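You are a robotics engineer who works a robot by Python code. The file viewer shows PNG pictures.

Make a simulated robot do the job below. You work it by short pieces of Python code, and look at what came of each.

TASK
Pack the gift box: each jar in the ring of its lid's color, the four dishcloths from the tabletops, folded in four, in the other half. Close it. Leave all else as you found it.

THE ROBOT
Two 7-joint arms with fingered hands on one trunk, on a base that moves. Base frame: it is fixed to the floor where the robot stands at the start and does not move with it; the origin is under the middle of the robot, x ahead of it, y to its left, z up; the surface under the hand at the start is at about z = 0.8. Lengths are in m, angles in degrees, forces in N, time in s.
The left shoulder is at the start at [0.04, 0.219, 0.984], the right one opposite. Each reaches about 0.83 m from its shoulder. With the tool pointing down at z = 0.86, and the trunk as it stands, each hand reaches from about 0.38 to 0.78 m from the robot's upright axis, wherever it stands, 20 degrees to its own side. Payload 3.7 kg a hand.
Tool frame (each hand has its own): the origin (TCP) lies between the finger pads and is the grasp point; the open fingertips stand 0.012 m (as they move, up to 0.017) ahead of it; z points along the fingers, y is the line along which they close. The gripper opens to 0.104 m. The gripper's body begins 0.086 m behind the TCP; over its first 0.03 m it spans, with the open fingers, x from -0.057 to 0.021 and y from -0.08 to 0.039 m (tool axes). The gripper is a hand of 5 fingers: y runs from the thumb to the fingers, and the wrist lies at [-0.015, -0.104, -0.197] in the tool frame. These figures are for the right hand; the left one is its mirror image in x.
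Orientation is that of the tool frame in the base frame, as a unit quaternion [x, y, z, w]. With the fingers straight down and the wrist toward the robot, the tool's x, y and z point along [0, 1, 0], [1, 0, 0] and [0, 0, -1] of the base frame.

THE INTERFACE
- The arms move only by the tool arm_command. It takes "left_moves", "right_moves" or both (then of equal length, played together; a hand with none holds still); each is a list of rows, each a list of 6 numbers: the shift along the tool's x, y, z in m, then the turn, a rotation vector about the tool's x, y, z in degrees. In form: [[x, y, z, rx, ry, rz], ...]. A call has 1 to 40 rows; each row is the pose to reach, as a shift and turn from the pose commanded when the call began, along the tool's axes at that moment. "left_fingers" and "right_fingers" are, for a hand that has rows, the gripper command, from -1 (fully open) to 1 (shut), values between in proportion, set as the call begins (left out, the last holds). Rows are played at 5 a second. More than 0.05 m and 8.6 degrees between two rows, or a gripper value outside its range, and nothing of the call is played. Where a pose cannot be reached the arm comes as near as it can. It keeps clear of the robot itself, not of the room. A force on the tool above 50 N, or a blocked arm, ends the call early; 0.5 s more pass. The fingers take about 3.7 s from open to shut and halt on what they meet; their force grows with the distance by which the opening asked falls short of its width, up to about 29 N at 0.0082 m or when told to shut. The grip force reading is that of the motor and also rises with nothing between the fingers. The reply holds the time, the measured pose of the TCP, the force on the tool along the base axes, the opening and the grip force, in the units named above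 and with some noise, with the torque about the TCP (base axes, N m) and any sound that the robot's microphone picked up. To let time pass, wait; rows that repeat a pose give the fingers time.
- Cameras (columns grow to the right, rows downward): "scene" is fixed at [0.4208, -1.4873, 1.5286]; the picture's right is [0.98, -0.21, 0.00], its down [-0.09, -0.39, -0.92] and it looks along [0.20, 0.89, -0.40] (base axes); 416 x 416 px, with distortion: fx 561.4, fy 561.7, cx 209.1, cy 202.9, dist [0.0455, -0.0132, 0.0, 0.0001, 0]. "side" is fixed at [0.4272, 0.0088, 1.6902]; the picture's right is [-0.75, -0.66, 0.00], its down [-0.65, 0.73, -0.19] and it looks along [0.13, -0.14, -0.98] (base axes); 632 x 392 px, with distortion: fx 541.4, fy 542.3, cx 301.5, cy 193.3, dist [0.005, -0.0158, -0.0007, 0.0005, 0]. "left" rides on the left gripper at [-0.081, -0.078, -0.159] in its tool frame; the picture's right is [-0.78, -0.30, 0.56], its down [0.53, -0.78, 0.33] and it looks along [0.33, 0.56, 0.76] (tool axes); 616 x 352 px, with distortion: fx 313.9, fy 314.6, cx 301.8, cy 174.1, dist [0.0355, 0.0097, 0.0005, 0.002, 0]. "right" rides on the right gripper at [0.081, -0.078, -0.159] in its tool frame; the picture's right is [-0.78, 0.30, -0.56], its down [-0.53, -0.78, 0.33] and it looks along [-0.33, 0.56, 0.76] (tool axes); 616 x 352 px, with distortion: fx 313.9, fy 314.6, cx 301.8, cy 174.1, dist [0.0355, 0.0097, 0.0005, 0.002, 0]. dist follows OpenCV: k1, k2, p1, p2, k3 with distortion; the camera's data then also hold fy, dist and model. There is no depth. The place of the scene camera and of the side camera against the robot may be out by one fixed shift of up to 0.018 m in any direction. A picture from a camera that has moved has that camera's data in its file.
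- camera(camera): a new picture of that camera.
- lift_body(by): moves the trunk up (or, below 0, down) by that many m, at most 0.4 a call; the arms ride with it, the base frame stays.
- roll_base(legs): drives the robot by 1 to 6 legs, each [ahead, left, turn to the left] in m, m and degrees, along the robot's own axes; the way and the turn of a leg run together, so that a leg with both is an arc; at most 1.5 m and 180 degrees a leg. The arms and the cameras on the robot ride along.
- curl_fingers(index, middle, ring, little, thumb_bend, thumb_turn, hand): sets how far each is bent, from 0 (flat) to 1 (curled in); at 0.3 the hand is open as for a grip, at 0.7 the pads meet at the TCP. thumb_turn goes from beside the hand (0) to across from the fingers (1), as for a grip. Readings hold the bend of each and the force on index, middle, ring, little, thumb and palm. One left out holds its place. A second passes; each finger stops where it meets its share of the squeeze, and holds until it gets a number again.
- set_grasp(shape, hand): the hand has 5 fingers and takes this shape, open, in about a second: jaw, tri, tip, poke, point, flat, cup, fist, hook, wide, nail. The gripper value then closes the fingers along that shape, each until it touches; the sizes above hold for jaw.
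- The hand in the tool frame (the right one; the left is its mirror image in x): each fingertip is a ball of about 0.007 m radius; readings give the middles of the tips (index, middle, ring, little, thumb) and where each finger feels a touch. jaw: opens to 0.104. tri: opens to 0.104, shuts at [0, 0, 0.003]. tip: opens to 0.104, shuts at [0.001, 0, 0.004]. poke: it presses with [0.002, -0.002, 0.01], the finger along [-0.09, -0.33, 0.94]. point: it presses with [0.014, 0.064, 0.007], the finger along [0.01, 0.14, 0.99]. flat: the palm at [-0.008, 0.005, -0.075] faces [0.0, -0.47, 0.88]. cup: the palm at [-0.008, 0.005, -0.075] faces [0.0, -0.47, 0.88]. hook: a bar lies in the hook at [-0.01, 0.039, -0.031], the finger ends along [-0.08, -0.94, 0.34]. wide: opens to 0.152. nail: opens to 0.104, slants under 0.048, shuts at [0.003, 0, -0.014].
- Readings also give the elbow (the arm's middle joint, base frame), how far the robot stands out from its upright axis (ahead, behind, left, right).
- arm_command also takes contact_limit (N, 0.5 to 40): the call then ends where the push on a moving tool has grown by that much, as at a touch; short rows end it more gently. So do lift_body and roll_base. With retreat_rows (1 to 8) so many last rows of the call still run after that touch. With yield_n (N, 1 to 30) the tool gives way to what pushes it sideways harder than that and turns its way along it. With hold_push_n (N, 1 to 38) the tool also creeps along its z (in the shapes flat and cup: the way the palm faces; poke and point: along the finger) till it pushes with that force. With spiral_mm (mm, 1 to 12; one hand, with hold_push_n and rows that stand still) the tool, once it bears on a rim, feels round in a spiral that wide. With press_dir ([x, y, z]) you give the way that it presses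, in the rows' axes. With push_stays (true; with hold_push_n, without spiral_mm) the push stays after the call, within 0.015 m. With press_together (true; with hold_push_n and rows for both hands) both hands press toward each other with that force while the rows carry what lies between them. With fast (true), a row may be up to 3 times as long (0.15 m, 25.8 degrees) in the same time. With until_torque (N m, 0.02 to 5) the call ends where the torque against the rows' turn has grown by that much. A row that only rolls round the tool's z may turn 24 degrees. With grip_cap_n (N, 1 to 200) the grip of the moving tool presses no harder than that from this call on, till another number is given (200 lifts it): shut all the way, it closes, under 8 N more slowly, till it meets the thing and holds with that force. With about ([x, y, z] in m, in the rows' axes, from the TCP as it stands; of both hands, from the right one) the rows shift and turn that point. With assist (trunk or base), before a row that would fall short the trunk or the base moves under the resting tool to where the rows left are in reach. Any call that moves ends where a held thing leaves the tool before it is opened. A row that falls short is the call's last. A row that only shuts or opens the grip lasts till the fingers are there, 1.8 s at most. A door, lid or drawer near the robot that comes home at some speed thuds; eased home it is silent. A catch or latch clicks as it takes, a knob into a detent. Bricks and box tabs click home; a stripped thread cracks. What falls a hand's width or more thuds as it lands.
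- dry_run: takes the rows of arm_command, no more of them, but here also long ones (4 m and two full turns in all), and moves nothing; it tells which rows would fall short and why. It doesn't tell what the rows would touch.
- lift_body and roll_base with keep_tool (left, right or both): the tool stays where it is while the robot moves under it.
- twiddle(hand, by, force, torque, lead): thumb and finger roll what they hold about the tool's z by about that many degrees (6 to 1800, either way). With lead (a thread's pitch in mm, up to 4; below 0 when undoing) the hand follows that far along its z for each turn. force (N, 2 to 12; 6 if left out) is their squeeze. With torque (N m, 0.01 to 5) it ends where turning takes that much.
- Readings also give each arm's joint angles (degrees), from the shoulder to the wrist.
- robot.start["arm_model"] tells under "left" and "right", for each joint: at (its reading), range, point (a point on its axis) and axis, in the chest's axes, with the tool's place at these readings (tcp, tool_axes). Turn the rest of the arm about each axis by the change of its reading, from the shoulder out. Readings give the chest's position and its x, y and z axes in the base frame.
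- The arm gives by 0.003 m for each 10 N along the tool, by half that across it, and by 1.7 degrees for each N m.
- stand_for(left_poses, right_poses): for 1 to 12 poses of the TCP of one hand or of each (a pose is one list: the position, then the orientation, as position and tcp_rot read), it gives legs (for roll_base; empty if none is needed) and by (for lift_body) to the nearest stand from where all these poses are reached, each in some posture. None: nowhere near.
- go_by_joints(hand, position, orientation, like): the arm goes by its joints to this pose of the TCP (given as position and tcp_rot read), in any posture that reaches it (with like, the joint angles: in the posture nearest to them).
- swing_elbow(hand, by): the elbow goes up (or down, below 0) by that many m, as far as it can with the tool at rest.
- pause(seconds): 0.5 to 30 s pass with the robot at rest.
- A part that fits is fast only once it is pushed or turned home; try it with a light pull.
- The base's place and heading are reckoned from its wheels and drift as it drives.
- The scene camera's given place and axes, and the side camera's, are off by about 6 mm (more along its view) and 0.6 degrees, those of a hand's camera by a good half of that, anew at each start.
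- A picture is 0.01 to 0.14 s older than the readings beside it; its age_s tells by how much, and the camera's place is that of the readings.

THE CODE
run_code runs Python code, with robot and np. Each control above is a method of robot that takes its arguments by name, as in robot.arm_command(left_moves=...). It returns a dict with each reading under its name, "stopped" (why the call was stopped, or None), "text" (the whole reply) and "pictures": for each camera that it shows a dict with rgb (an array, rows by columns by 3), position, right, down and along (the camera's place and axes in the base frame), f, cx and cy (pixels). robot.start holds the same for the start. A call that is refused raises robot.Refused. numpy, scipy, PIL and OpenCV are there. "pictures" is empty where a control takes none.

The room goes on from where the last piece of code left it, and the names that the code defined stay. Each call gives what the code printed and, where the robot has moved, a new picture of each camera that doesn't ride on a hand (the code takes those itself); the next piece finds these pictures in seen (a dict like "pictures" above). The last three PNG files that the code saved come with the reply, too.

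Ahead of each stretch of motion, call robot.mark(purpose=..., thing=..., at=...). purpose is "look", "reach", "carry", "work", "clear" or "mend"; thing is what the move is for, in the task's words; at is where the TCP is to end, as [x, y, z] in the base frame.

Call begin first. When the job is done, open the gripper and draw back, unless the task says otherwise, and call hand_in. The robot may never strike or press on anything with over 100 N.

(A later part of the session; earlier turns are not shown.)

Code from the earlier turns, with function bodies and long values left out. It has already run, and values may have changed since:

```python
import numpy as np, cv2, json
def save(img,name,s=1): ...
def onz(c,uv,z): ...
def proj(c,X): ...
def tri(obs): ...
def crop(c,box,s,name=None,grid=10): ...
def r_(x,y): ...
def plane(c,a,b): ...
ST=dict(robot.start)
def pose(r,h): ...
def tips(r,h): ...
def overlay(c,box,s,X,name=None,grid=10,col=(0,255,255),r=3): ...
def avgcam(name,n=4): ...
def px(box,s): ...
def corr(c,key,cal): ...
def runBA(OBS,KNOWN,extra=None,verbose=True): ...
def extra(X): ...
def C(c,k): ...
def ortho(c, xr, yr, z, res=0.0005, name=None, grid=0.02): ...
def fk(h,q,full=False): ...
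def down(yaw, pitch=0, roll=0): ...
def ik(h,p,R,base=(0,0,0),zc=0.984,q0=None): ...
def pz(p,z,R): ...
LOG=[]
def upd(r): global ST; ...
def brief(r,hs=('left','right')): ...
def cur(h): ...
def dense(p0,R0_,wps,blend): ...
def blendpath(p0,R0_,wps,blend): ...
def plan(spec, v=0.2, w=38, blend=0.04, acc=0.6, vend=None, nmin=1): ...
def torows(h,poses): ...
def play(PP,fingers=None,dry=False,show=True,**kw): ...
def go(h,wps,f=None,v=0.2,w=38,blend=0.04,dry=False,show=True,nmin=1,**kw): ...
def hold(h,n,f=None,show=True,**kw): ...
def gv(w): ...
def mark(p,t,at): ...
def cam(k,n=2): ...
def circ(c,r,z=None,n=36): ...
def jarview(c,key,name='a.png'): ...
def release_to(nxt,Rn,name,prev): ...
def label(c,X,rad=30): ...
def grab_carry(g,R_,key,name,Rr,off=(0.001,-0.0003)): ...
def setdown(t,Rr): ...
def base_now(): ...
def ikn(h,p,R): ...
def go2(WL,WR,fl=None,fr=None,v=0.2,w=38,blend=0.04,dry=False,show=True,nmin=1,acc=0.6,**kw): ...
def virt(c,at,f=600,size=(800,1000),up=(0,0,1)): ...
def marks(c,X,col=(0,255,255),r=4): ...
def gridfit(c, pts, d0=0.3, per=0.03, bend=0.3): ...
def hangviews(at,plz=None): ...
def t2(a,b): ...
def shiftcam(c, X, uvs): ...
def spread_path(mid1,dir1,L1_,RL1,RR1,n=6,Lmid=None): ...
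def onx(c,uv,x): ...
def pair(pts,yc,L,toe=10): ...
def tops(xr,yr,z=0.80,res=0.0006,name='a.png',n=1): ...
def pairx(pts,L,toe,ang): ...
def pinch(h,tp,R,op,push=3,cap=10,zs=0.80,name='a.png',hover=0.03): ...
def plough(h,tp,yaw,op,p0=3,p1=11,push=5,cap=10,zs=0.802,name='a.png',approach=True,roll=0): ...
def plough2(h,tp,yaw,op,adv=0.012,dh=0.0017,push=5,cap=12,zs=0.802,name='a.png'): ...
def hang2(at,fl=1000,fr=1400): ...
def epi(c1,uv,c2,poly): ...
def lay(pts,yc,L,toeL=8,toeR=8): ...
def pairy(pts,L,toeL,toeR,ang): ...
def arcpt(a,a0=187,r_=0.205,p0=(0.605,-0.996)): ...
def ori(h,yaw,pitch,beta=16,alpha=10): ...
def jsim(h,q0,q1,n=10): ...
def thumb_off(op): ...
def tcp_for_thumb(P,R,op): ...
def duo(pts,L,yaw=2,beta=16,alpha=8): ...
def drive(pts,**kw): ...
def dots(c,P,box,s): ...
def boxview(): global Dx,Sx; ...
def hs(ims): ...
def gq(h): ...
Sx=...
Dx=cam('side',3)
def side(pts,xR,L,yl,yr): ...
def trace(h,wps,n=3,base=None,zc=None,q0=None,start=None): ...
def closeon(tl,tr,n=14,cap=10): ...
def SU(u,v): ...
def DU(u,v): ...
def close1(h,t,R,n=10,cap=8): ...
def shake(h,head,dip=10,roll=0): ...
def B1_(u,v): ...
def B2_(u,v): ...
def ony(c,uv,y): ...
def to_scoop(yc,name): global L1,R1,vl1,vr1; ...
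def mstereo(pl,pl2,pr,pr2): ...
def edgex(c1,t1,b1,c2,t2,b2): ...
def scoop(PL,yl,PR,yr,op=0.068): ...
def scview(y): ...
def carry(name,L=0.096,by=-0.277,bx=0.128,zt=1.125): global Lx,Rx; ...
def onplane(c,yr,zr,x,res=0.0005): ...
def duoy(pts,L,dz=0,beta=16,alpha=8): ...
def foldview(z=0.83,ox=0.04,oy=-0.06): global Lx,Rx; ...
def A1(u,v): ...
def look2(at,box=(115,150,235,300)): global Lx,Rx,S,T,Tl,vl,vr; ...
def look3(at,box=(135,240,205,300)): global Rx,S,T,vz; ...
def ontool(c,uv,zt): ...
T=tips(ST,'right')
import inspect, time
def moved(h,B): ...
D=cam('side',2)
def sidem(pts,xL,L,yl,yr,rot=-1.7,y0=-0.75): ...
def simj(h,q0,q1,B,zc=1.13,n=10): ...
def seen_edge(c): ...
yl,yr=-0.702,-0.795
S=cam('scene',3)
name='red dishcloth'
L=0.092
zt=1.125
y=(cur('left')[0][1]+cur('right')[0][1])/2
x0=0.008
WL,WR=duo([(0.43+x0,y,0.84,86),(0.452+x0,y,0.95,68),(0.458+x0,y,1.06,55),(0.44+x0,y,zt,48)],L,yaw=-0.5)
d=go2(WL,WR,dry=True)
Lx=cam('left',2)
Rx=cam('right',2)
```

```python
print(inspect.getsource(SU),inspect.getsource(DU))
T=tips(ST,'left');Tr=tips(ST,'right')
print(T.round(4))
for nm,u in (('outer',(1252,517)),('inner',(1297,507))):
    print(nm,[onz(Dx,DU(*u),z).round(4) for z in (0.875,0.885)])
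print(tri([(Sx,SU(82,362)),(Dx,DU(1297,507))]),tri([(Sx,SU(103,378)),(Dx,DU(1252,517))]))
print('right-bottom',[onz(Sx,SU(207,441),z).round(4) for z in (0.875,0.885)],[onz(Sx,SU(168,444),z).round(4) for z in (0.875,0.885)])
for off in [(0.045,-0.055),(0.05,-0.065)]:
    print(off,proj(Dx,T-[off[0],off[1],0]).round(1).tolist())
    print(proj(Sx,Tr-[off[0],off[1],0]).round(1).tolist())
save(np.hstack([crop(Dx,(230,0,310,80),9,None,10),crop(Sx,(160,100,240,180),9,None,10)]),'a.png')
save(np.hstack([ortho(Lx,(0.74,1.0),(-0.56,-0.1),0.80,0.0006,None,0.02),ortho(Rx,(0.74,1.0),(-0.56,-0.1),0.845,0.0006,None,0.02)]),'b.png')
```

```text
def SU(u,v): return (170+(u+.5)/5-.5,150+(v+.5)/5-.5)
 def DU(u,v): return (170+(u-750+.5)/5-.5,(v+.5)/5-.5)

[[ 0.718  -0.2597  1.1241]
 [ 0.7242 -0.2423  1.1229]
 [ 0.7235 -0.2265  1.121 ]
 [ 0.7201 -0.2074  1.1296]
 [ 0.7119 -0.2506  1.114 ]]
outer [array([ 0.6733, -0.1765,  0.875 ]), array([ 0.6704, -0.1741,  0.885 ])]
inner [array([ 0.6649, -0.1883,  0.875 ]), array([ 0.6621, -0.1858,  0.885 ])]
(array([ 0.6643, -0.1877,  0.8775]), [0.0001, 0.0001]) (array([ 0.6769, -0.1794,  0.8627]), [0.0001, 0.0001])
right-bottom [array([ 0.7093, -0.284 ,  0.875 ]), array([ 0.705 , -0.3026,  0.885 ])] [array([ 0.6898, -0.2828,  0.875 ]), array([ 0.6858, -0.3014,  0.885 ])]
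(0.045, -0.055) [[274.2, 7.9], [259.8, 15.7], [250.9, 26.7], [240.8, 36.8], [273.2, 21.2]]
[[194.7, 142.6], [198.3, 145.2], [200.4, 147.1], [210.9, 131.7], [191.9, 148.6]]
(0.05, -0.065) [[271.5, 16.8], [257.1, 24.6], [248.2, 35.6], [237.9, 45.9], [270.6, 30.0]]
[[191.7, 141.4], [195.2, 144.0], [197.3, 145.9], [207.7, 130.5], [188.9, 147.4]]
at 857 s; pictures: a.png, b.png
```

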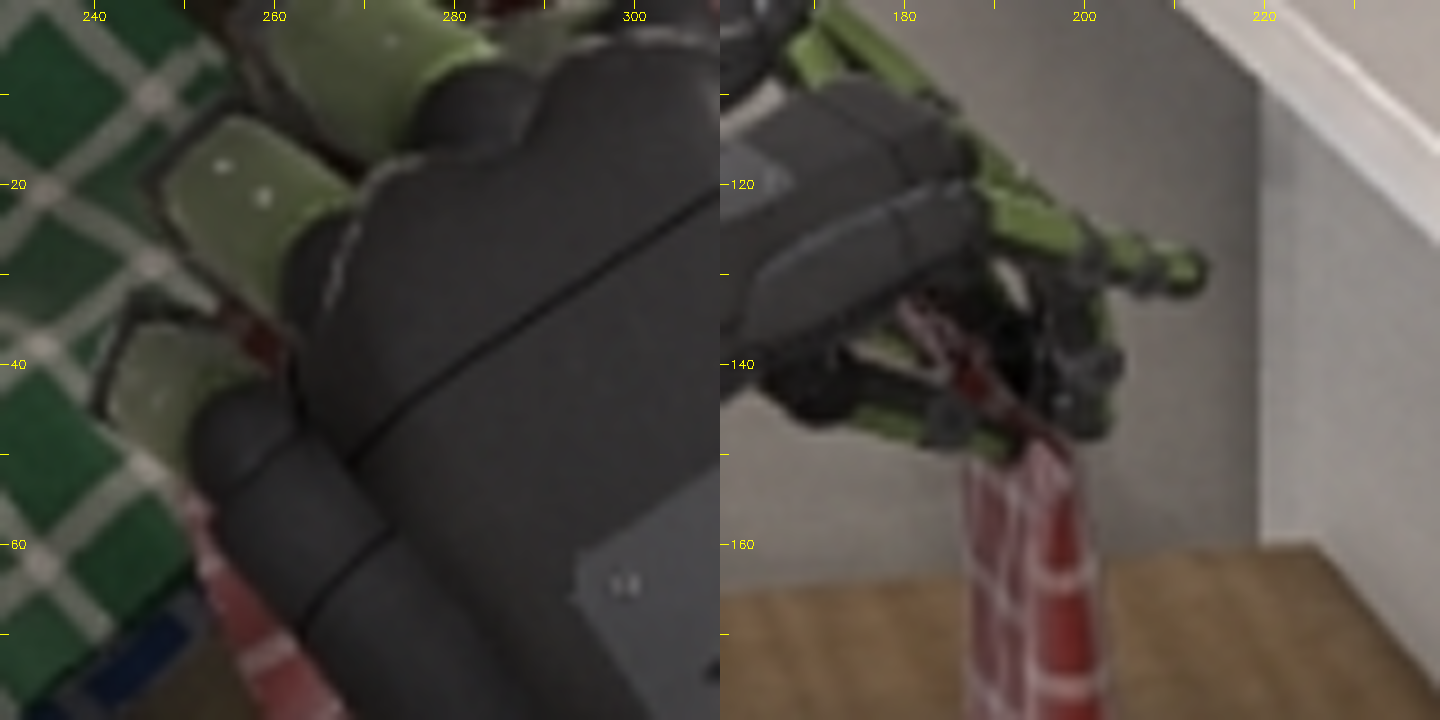

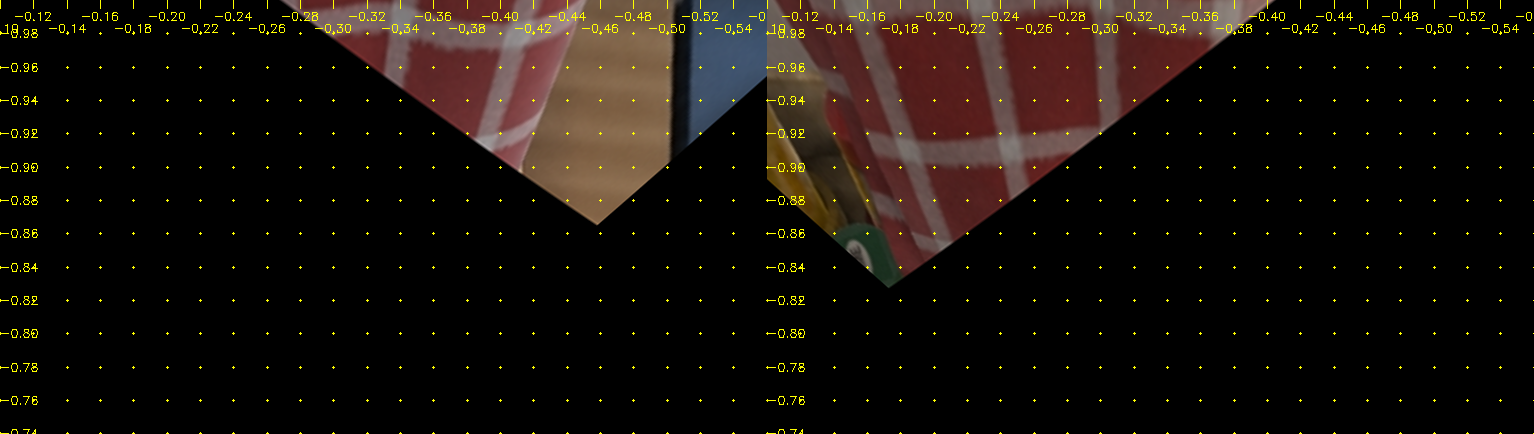

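```python
for l in LOG:
    if 'right_position' in l and (581<l['time_s']<597 or 682<l['time_s']<716):
        pl_,Rl_=pose(l,'left');pr_,Rr_=pose(l,'right');z=(Rl_.apply([0,0,1])+Rr_.apply([0,0,1]));d=pl_-pr_
        print(l['time_s'],((pl_+pr_)/2).round(3),'pitch %.0f'%np.degrees(np.arctan2(z[0],-z[2])),'yaw %.1f'%np.degrees(np.arctan2(-d[0],d[1])),'dz %.3f'%d[2],l['robot x, y, heading'],np.round(l['left_joint angles']),l['left_elbow'])
a=ortho(D,(0.70,0.92),(-0.36,-0.13),0.825,0.0004,None,0.02);b=ortho(Sx,(0.70,0.92),(-0.36,-0.13),0.825,0.0004,None,0.02)
save(np.hstack([a,b]),'a.png')
for nm,us,ud in (('front-left',(256,408),(1032,425)),('far-left',(470,393),(778,208))):
    print(nm,tri([(Sx,SU(*us)),(Dx,DU(*ud))]))
```

```text
582.0 [ 0.69  -0.223  1.125] pitch 48 yaw 2.1 dz 0.000 [0.1136, -0.2255, -0.3] [ 72.  35. -61. 120.   9. -69.  69.] [0.4169, 0.1619, 1.061]
587.2 [ 0.885 -0.281  0.965] pitch 30 yaw 1.7 dz -0.000 [0.1137, -0.2255, -0.3] [ 74.   8. -67.  52.  23. -35.  55.] [0.4629, 0.0181, 1.0529]
592.8 [ 0.827 -0.269  0.867] pitch 30 yaw -4.6 dz 0.000 [0.1137, -0.2255, -0.3] [ 60.  16. -65.  64.  15. -28.  56.] [0.4291, 0.062, 0.985]
594.1 [ 0.821 -0.269  0.867] pitch 30 yaw -4.9 dz 0.001 [0.1137, -0.2255, -0.3] [ 59.  16. -65.  66.  14. -29.  56.] [0.4269, 0.066, 0.9812]
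596.7 [ 0.739 -0.281  0.97 ] pitch 15 yaw 0.2 dz 0.000 [0.1137, -0.2255, -0.3] [ 70.  21. -64.  90.  33. -65.  60.] [0.4439, 0.0908, 1.0371]
682.8 [ 0.7   -0.27   1.125] pitch 48 yaw 2.2 dz -0.000 [0.1286, -0.2624, -0.2] [ 93.  40. -86. 120.  11. -66.  88.] [0.426, 0.137, 1.149]
694.6 [ 0.902 -0.293  0.98 ] pitch 30 yaw 1.4 dz -0.004 [0.1285, -0.2624, -0.2] [ 87.  14. -94.  54.  36. -26.  69.] [0.4811, 0.0059, 1.1151]
700.9 [ 0.921 -0.295  0.978] pitch 31 yaw 1.0 dz -0.003 [0.1285, -0.2624, -0.2] [ 87.   9. -95.  44.  42. -21.  64.] [0.484, -0.0169, 1.1142]
707.9 [ 0.849 -0.295  0.882] pitch 30 yaw -2.2 dz -0.001 [0.1285, -0.2624, -0.2] [ 72.  20. -85.  66.  13. -28.  78.] [0.459, 0.0389, 1.038]
710.5 [ 0.834 -0.295  0.88 ] pitch 30 yaw -1.7 dz -0.000 [0.1285, -0.2624, -0.2] [ 70.  22. -84.  71.  11. -31.  79.] [0.4541, 0.0488, 1.0319]
712.3 [ 0.835 -0.295  0.88 ] pitch 30 yaw -1.8 dz -0.000 [0.1285, -0.2624, -0.2] [ 70.  22. -84.  71.  11. -31.  79.] [0.4541, 0.0488, 1.0319]
714.8 [ 0.759 -0.304  0.985] pitch 15 yaw 0.1 dz -0.000 [0.1285, -0.2624, -0.2] [ 88.  27. -86.  90.  45. -54.  71.] [0.4597, 0.079, 1.122]
front-left (array([ 0.7645, -0.1628,  0.8267]), [0.0001, 0.0001])
far-left (array([ 0.8858, -0.1636,  0.822 ]), [0.0008, 0.0008])
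at 857 s; pictures: a.png
```

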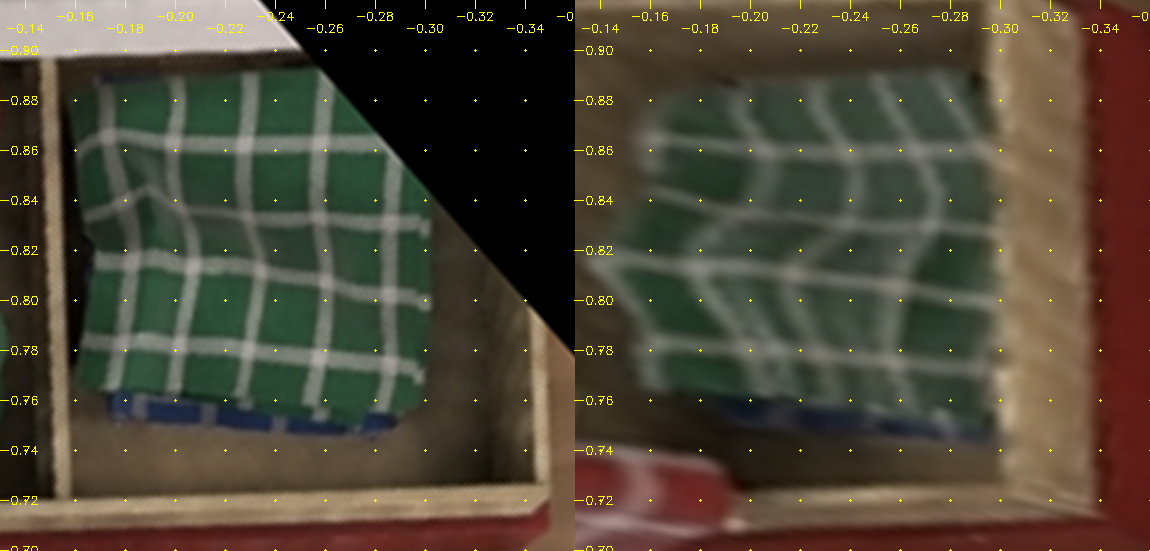

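```python
ox,oy=0.046,-0.059
pts=[(0.70,-0.240,1.118,47,-6),(0.728,-0.242,1.105,46,-11),(0.742,-0.243,1.077,44,-11),(0.802,-0.247,1.062,38,-7),(0.842,-0.250,1.034,34,-4),(0.872,-0.252,0.996,31,-2),(0.880,-0.253,0.975,30,-1)]
WL,WR=duoy([(x+ox,y+oy,z,p,w) for x,y,z,p,w in pts],0.092)
trace('left',WL[-2:],4);trace('right',WR[-2:],4)
d=go2(WL,WR,v=0.07,blend=0.015,dry=True);assert 'every row' in d['text']
mark('work','red dishcloth',WL[-1][0])
r=go2(WL,WR,v=0.07,blend=0.015)
print(gq('left'),gq('right'))
foldview(0.835,ox,oy)
```

```text
left [ 0.92  -0.265  0.996] [  96.   15. -113.   54.   42.  -17.   80.] 0 [ 0.5  -0.02  1.16]
left [ 0.927 -0.266  0.975] [  94.   13. -114.   50.   43.  -16.   80.] 0 [ 0.5  -0.03  1.15]
right [ 0.916 -0.357  0.996] [  95.   15. -110.   56.   38.  -21.   82.] 0 [ 0.49 -0.59  1.15]
right [ 0.925 -0.358  0.975] [  94.   13. -113.   50.   44.  -16.   78.] 0 [ 0.49 -0.58  1.15]
21 every row is in reach
left fingertips at the last pose, as now bent (base frame): [[0.928, -0.275, 0.974], [0.935, -0.258, 0.971], [0.935, -0.242, 0.97], [0.934, -0.223, 0.979], [0.919, -0.266, 0.966]]
right fingertips at the last pose, as now bent (base frame): [[0.927, -0.351, 0.973], [0.931, -0.367, 0.971], [0.932, -0.384, 0.97], [0.964, -0.397, 1.0], [0.916, -0.359, 0.964]]
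t 866.1 stopped: None base [0.1453, -0.3021, -1.1] chest z 1.1302
  left [ 0.9265 -0.2676  0.9755] yaw -10.3 z [ 0.47 -0.29 -0.83] F [-0.8, -1.5, -1.2] w 0.0 gf 10.0 [0.0, 0.1, 0.0, 0.1, 0.1, 0.1] 
     q [95.8, 13.2, -115.7, 51.3, 41.9, -15.3, 83.2] elb [0.5019, -0.0318, 1.154]
  right [ 0.9253 -0.3583  0.9751] yaw 8.1 z [ 0.49  0.27 -0.83] F [0.5, -0.2, -0.4] w 0.0 gf 10.2 [0.1, 0.0, 0.0, 0.0, 0.1, 0.0] 
     q [92.8, 14.0, -108.4, 51.1, 42.3, -17.9, 75.9] elb [0.493, -0.583, 1.1401]
  >> left joints allow a turn about the tool's z of: [40.0, -70.0]
  >> right joints allow a turn about the tool's z of: [60.0, -10.0]
  >> stops so far: 1
{'dy': 0.0131, 'splay': 0.0185, 'di': 0.0149, 'dm': 0.0173, 'gf': 10.0} {'dy': 0.0148, 'splay': 0.0169, 'di': 0.016, 'dm': 0.0186, 'gf': 10.2}
at 867 s; pictures: scene, side, a.png, c.png, b.png
```

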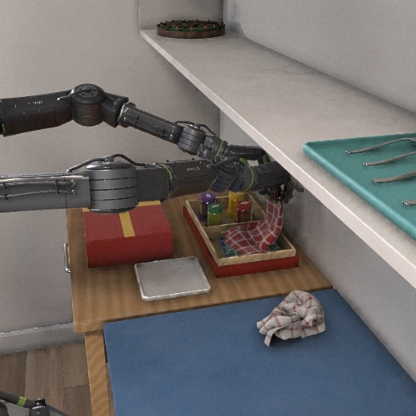

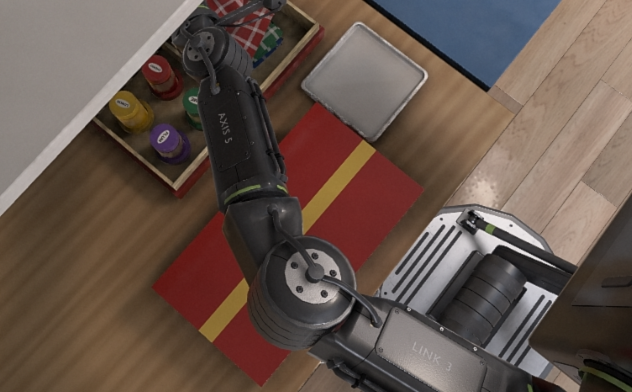

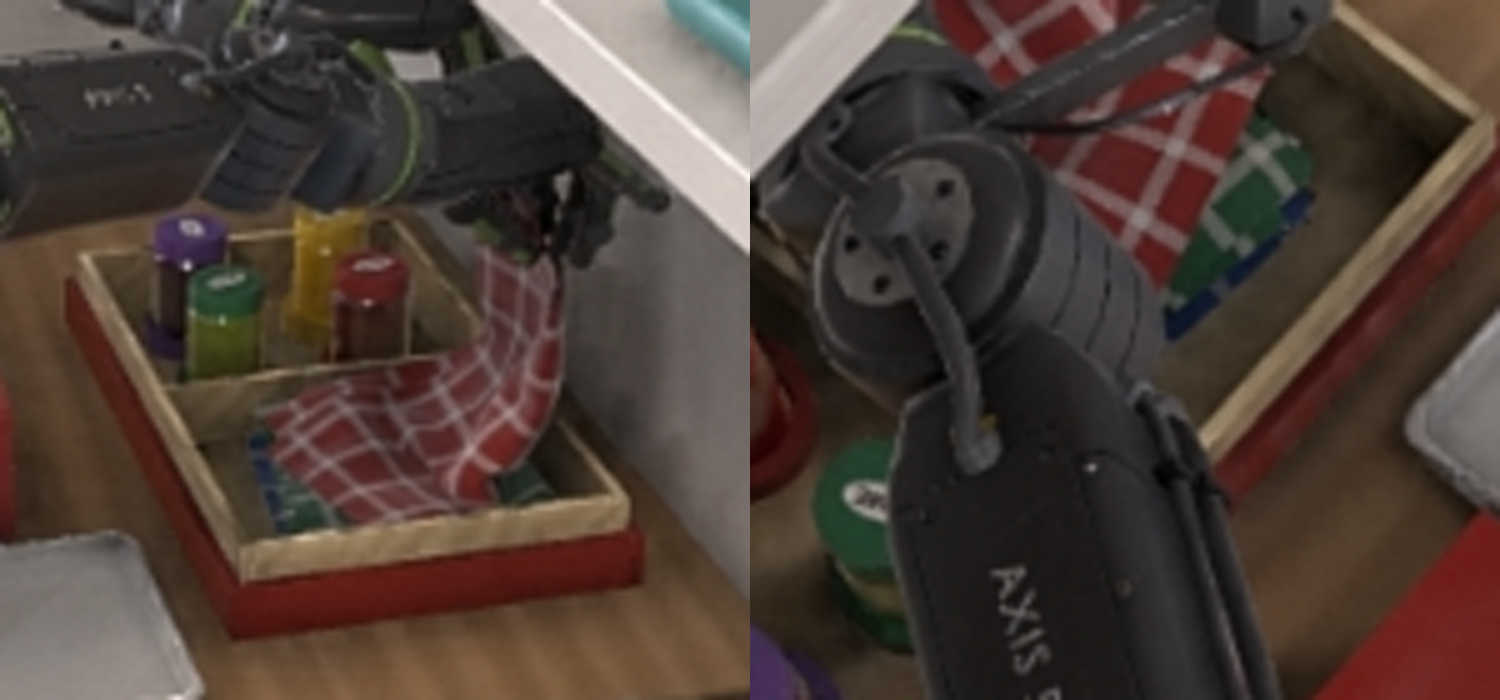

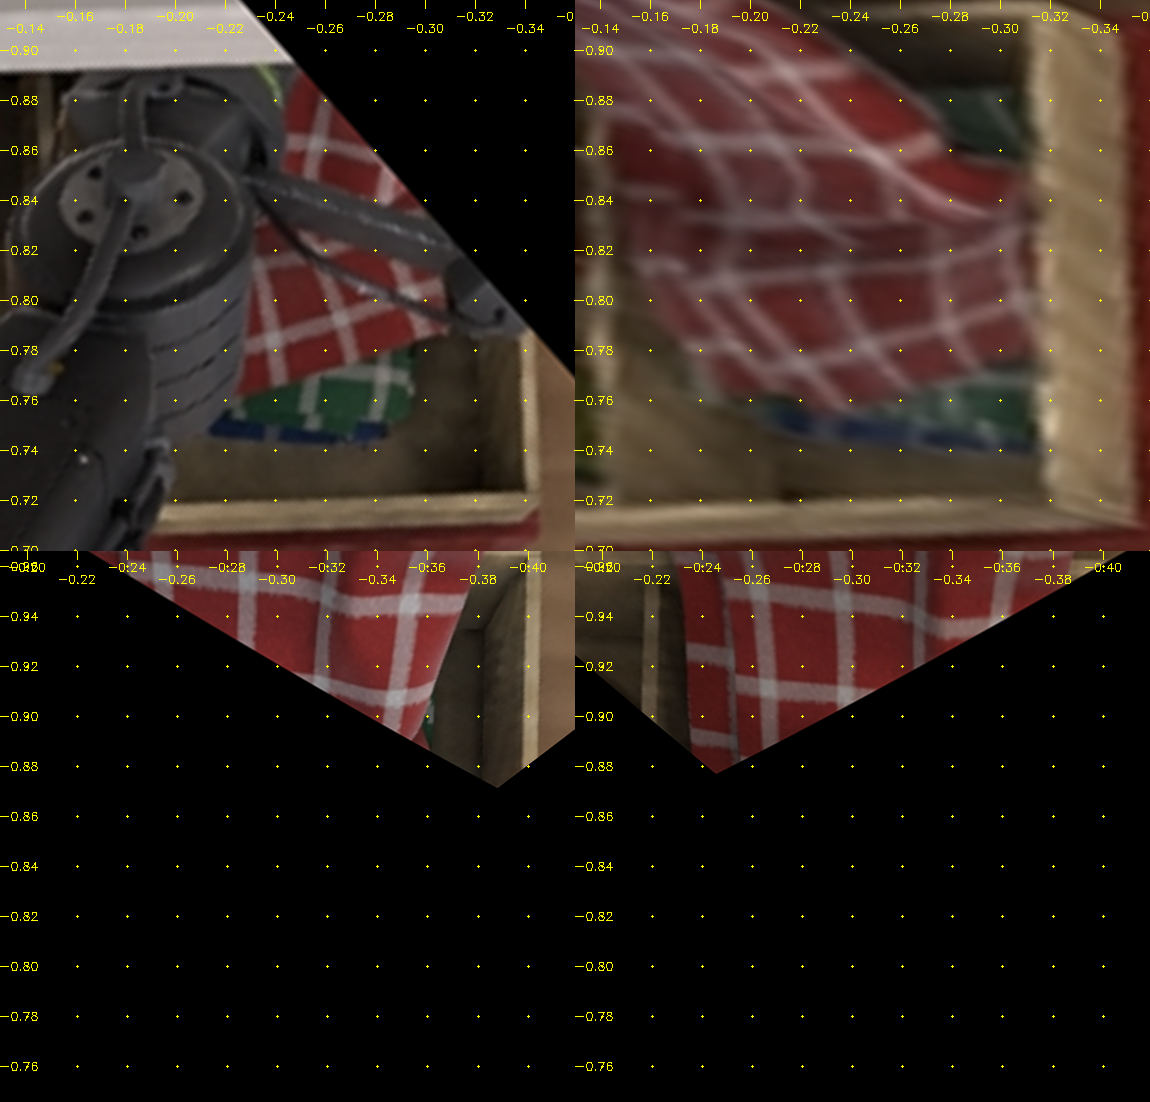

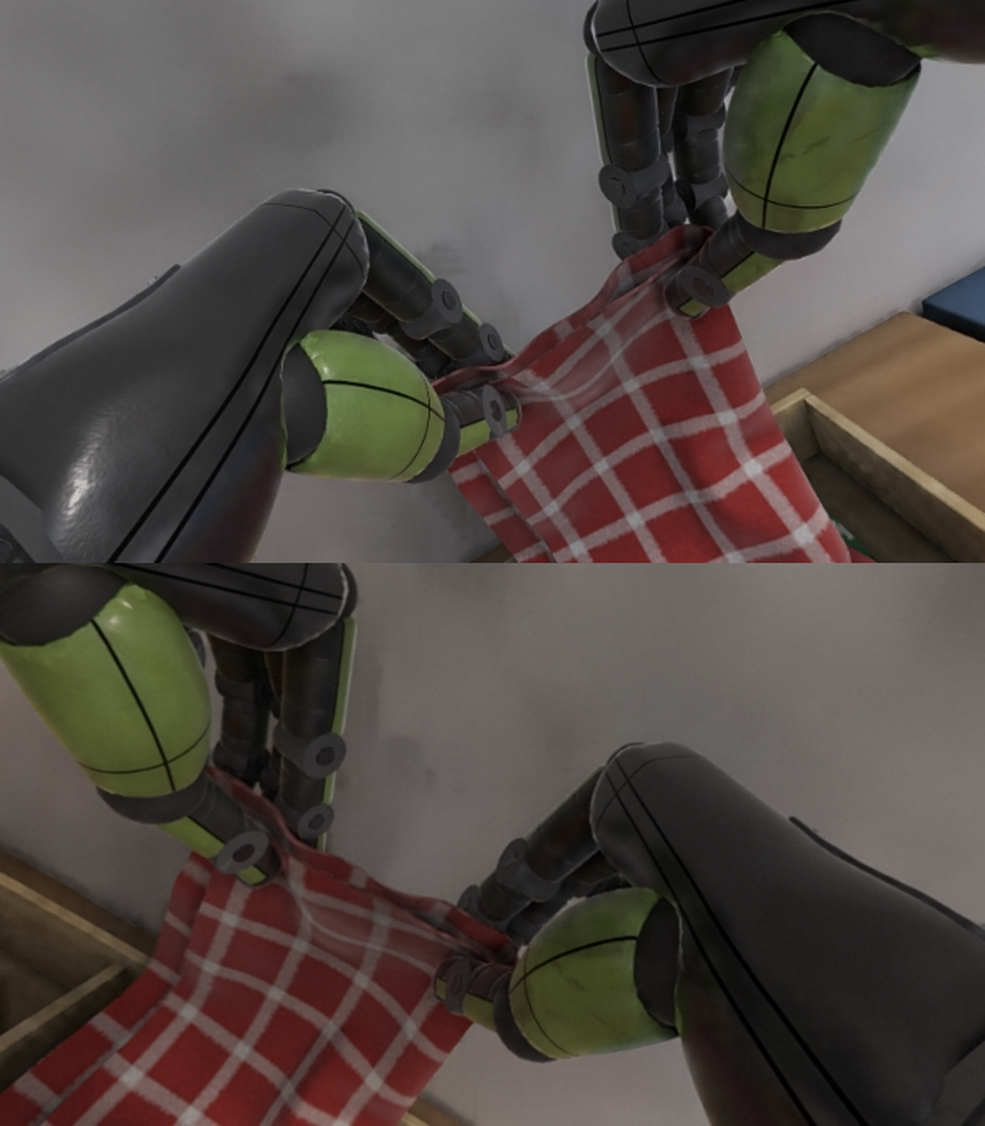

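```python
pts=[(0.855,-0.251,1.02,33,-4),(0.805,-0.247,1.062,37,-10),(0.765,-0.243,1.088,40,-16),(0.745,-0.243,1.10,40,-18)]
WL,WR=duoy([(x+ox,y+oy,z,p,w) for x,y,z,p,w in pts],0.092)
d=go2(WL,WR,v=0.09,blend=0.015,dry=True);assert 'every row' in d['text']
mark('mend','red dishcloth',WL[-1][0])
r=go2(WL,WR,v=0.09,blend=0.015)
print(gq('left'),gq('right'))
time.sleep(1.5)
foldview(0.85,ox,oy)
```

```text
12 every row is in reach
left fingertips at the last pose, as now bent (base frame): [[0.804, -0.267, 1.099], [0.815, -0.253, 1.097], [0.821, -0.237, 1.096], [0.824, -0.219, 1.104], [0.8, -0.257, 1.09]]
right fingertips at the last pose, as now bent (base frame): [[0.78, -0.34, 1.098], [0.78, -0.357, 1.096], [0.777, -0.373, 1.096], [0.798, -0.394, 1.131], [0.769, -0.344, 1.088]]
t 874.0 stopped: None base [0.1453, -0.3021, -1.1] chest z 1.1301
  left [ 0.805  -0.2592  1.1004] yaw -28.1 z [ 0.5  -0.46 -0.73] F [-0.9, -1.1, -0.8] w 0.0 gf 9.7 [0.1, 0.0, 0.1, 0.0, 0.0, 0.0] 
     q [107.5, 37.9, -107.4, 90.9, 29.8, -15.8, 83.3] elb [0.4439, 0.0939, 1.2041]
  right [ 0.7761 -0.3459  1.0992] yaw -7.7 z [ 0.67  0.07 -0.74] F [0.8, 0.3, -0.3] w 0.0 gf 9.9 [0.0, 0.1, 0.0, 0.0, 0.0, 0.0] 
     q [102.2, 25.4, -96.8, 102.5, 20.4, -74.7, 98.2] elb [0.4679, -0.6428, 1.1911]
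  >> left joints allow a turn about the tool's z of: [100.0, -170.0]
  >> right joints allow a turn about the tool's z of: [110.0, -80.0]
  >> stops so far: 1
{'dy': 0.0131, 'splay': 0.0185, 'di': 0.0149, 'dm': 0.0173, 'gf': 9.7} {'dy': 0.0148, 'splay': 0.0169, 'di': 0.016, 'dm': 0.0186, 'gf': 9.9}
at 876 s; pictures: scene, side, a.png, c.png, b.png
```

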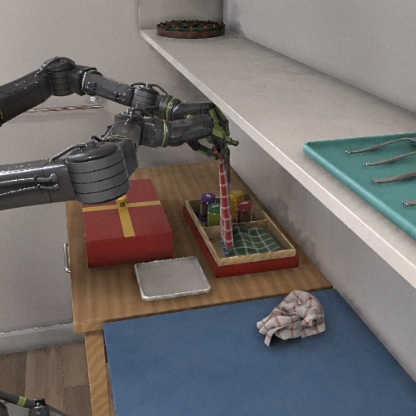

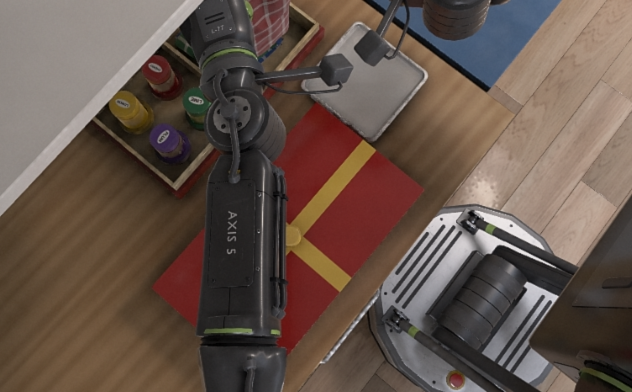

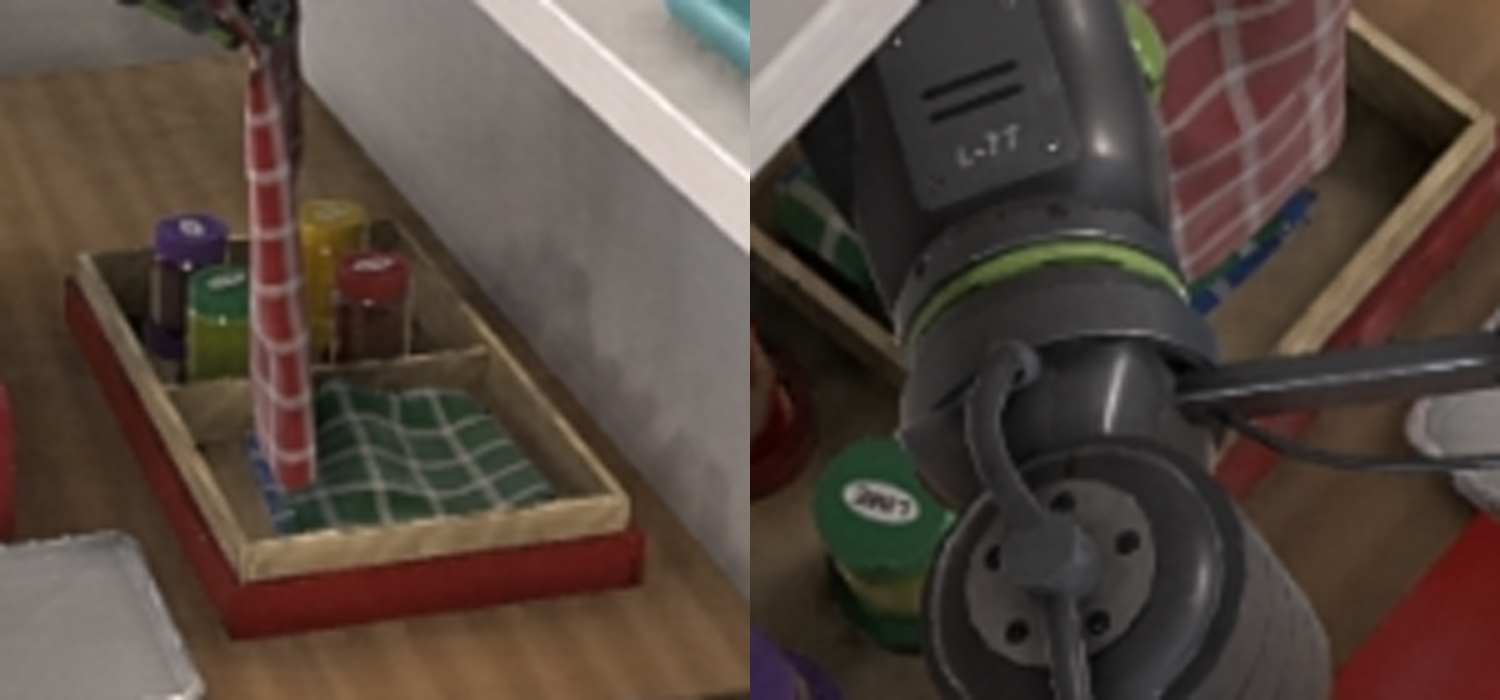

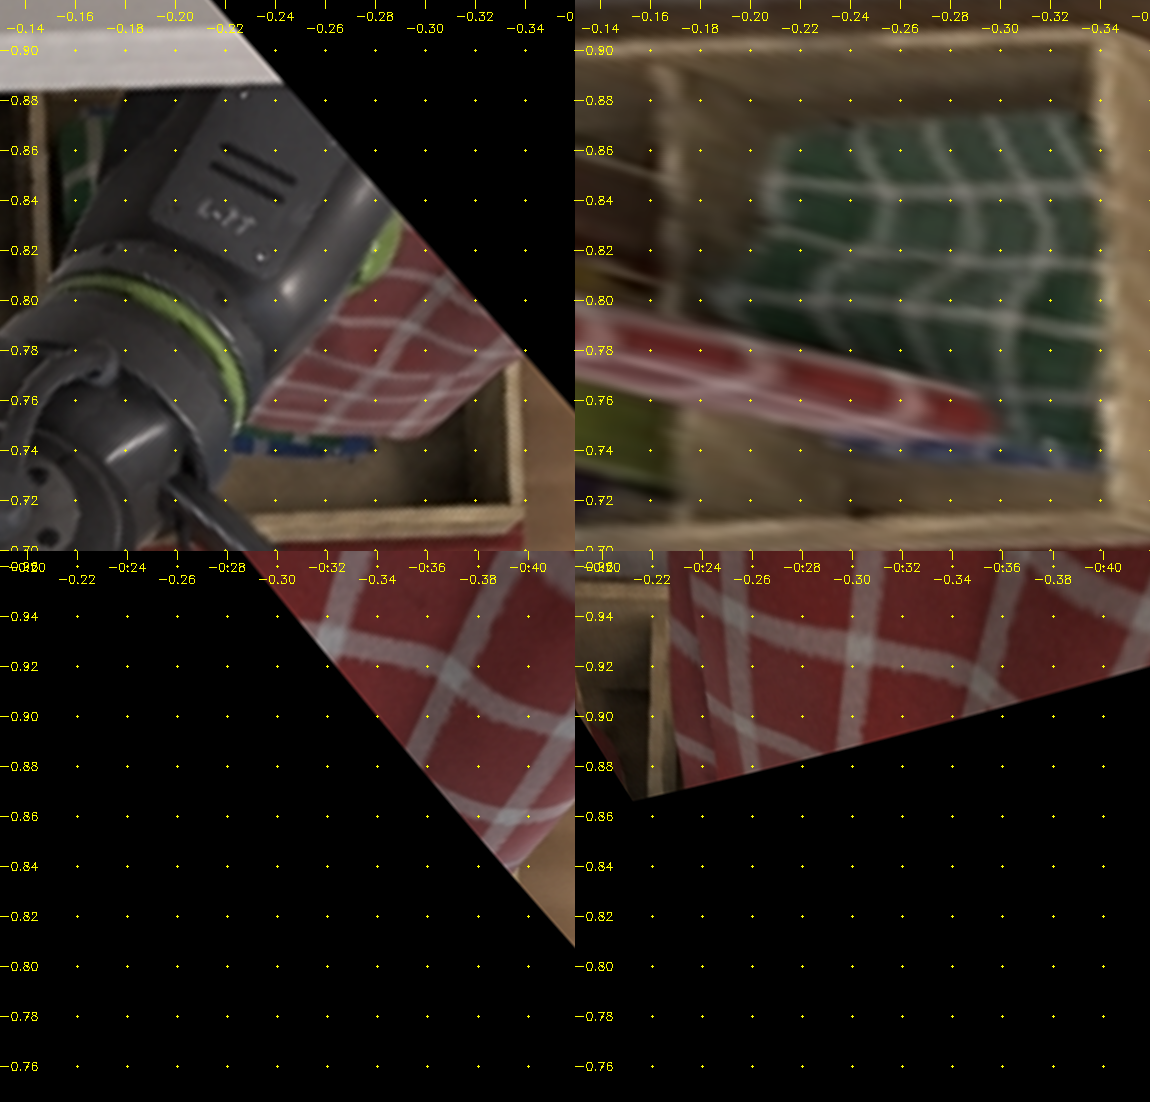

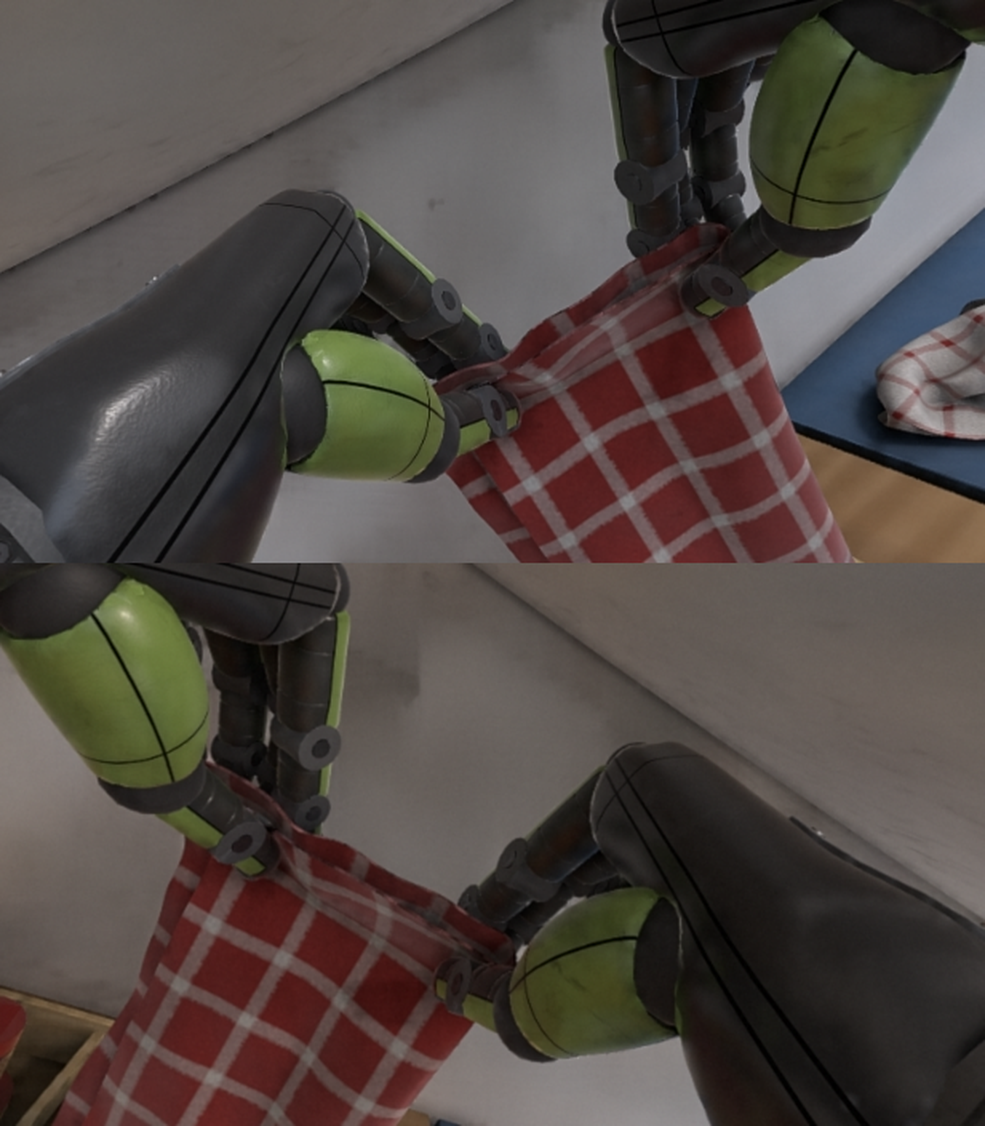

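```python
pts=[(0.749,-0.245,1.072,40,-17),(0.774,-0.246,1.062,39,-15),(0.805,-0.248,1.048,37,-11),(0.842,-0.250,1.023,34,-6),(0.868,-0.252,0.992,31,-3),(0.880,-0.253,0.970,30,-1)]
WL,WR=duoy([(x+ox,y+oy,z,p,w) for x,y,z,p,w in pts],0.092,-0.004)
d=go2(WL,WR,v=0.07,blend=0.008,dry=True);assert 'every row' in d['text']
mark('work','red dishcloth',WL[-1][0])
r=go2(WL,WR,v=0.07,blend=0.008)
print(gq('left'),gq('right'))
foldview(0.835,ox,oy)
```

```text
16 every row is in reach
left fingertips at the last pose, as now bent (base frame): [[0.928, -0.275, 0.971], [0.935, -0.258, 0.968], [0.935, -0.242, 0.967], [0.934, -0.223, 0.976], [0.919, -0.266, 0.963]]
right fingertips at the last pose, as now bent (base frame): [[0.927, -0.351, 0.966], [0.931, -0.367, 0.964], [0.932, -0.384, 0.963], [0.964, -0.397, 0.993], [0.916, -0.359, 0.957]]
t 884.2 stopped: None base [0.1453, -0.3021, -1.1] chest z 1.1313
  left [ 0.9269 -0.2664  0.9718] yaw -10.1 z [ 0.48 -0.28 -0.83] F [-0.6, -1.8, -1.1] w 0.0 gf 9.7 [0.0, 0.1, 0.0, 0.0, 0.0, 0.1] 
     q [94.9, 13.3, -114.6, 51.2, 40.2, -15.9, 83.5] elb [0.5033, -0.0318, 1.1501]
  right [ 0.9254 -0.3582  0.9674] yaw 8.1 z [ 0.49  0.27 -0.83] F [0.7, -0.2, -0.6] w 0.0 gf 10.1 [0.0, 0.1, 0.0, 0.0, 0.0, 0.1] 
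     q [92.2, 13.8, -109.0, 50.8, 40.2, -17.3, 78.4] elb [0.493, -0.582, 1.137]
  >> left joints allow a turn about the tool's z of: [40.0, -70.0]
  >> right joints allow a turn about the tool's z of: [60.0, -40.0]
  >> stops so far: 1
{'dy': 0.0131, 'splay': 0.0185, 'di': 0.0149, 'dm': 0.0173, 'gf': 9.7} {'dy': 0.0148, 'splay': 0.0169, 'di': 0.016, 'dm': 0.0186, 'gf': 10.1}
at 885 s; pictures: scene, side, a.png, c.png, b.png
```

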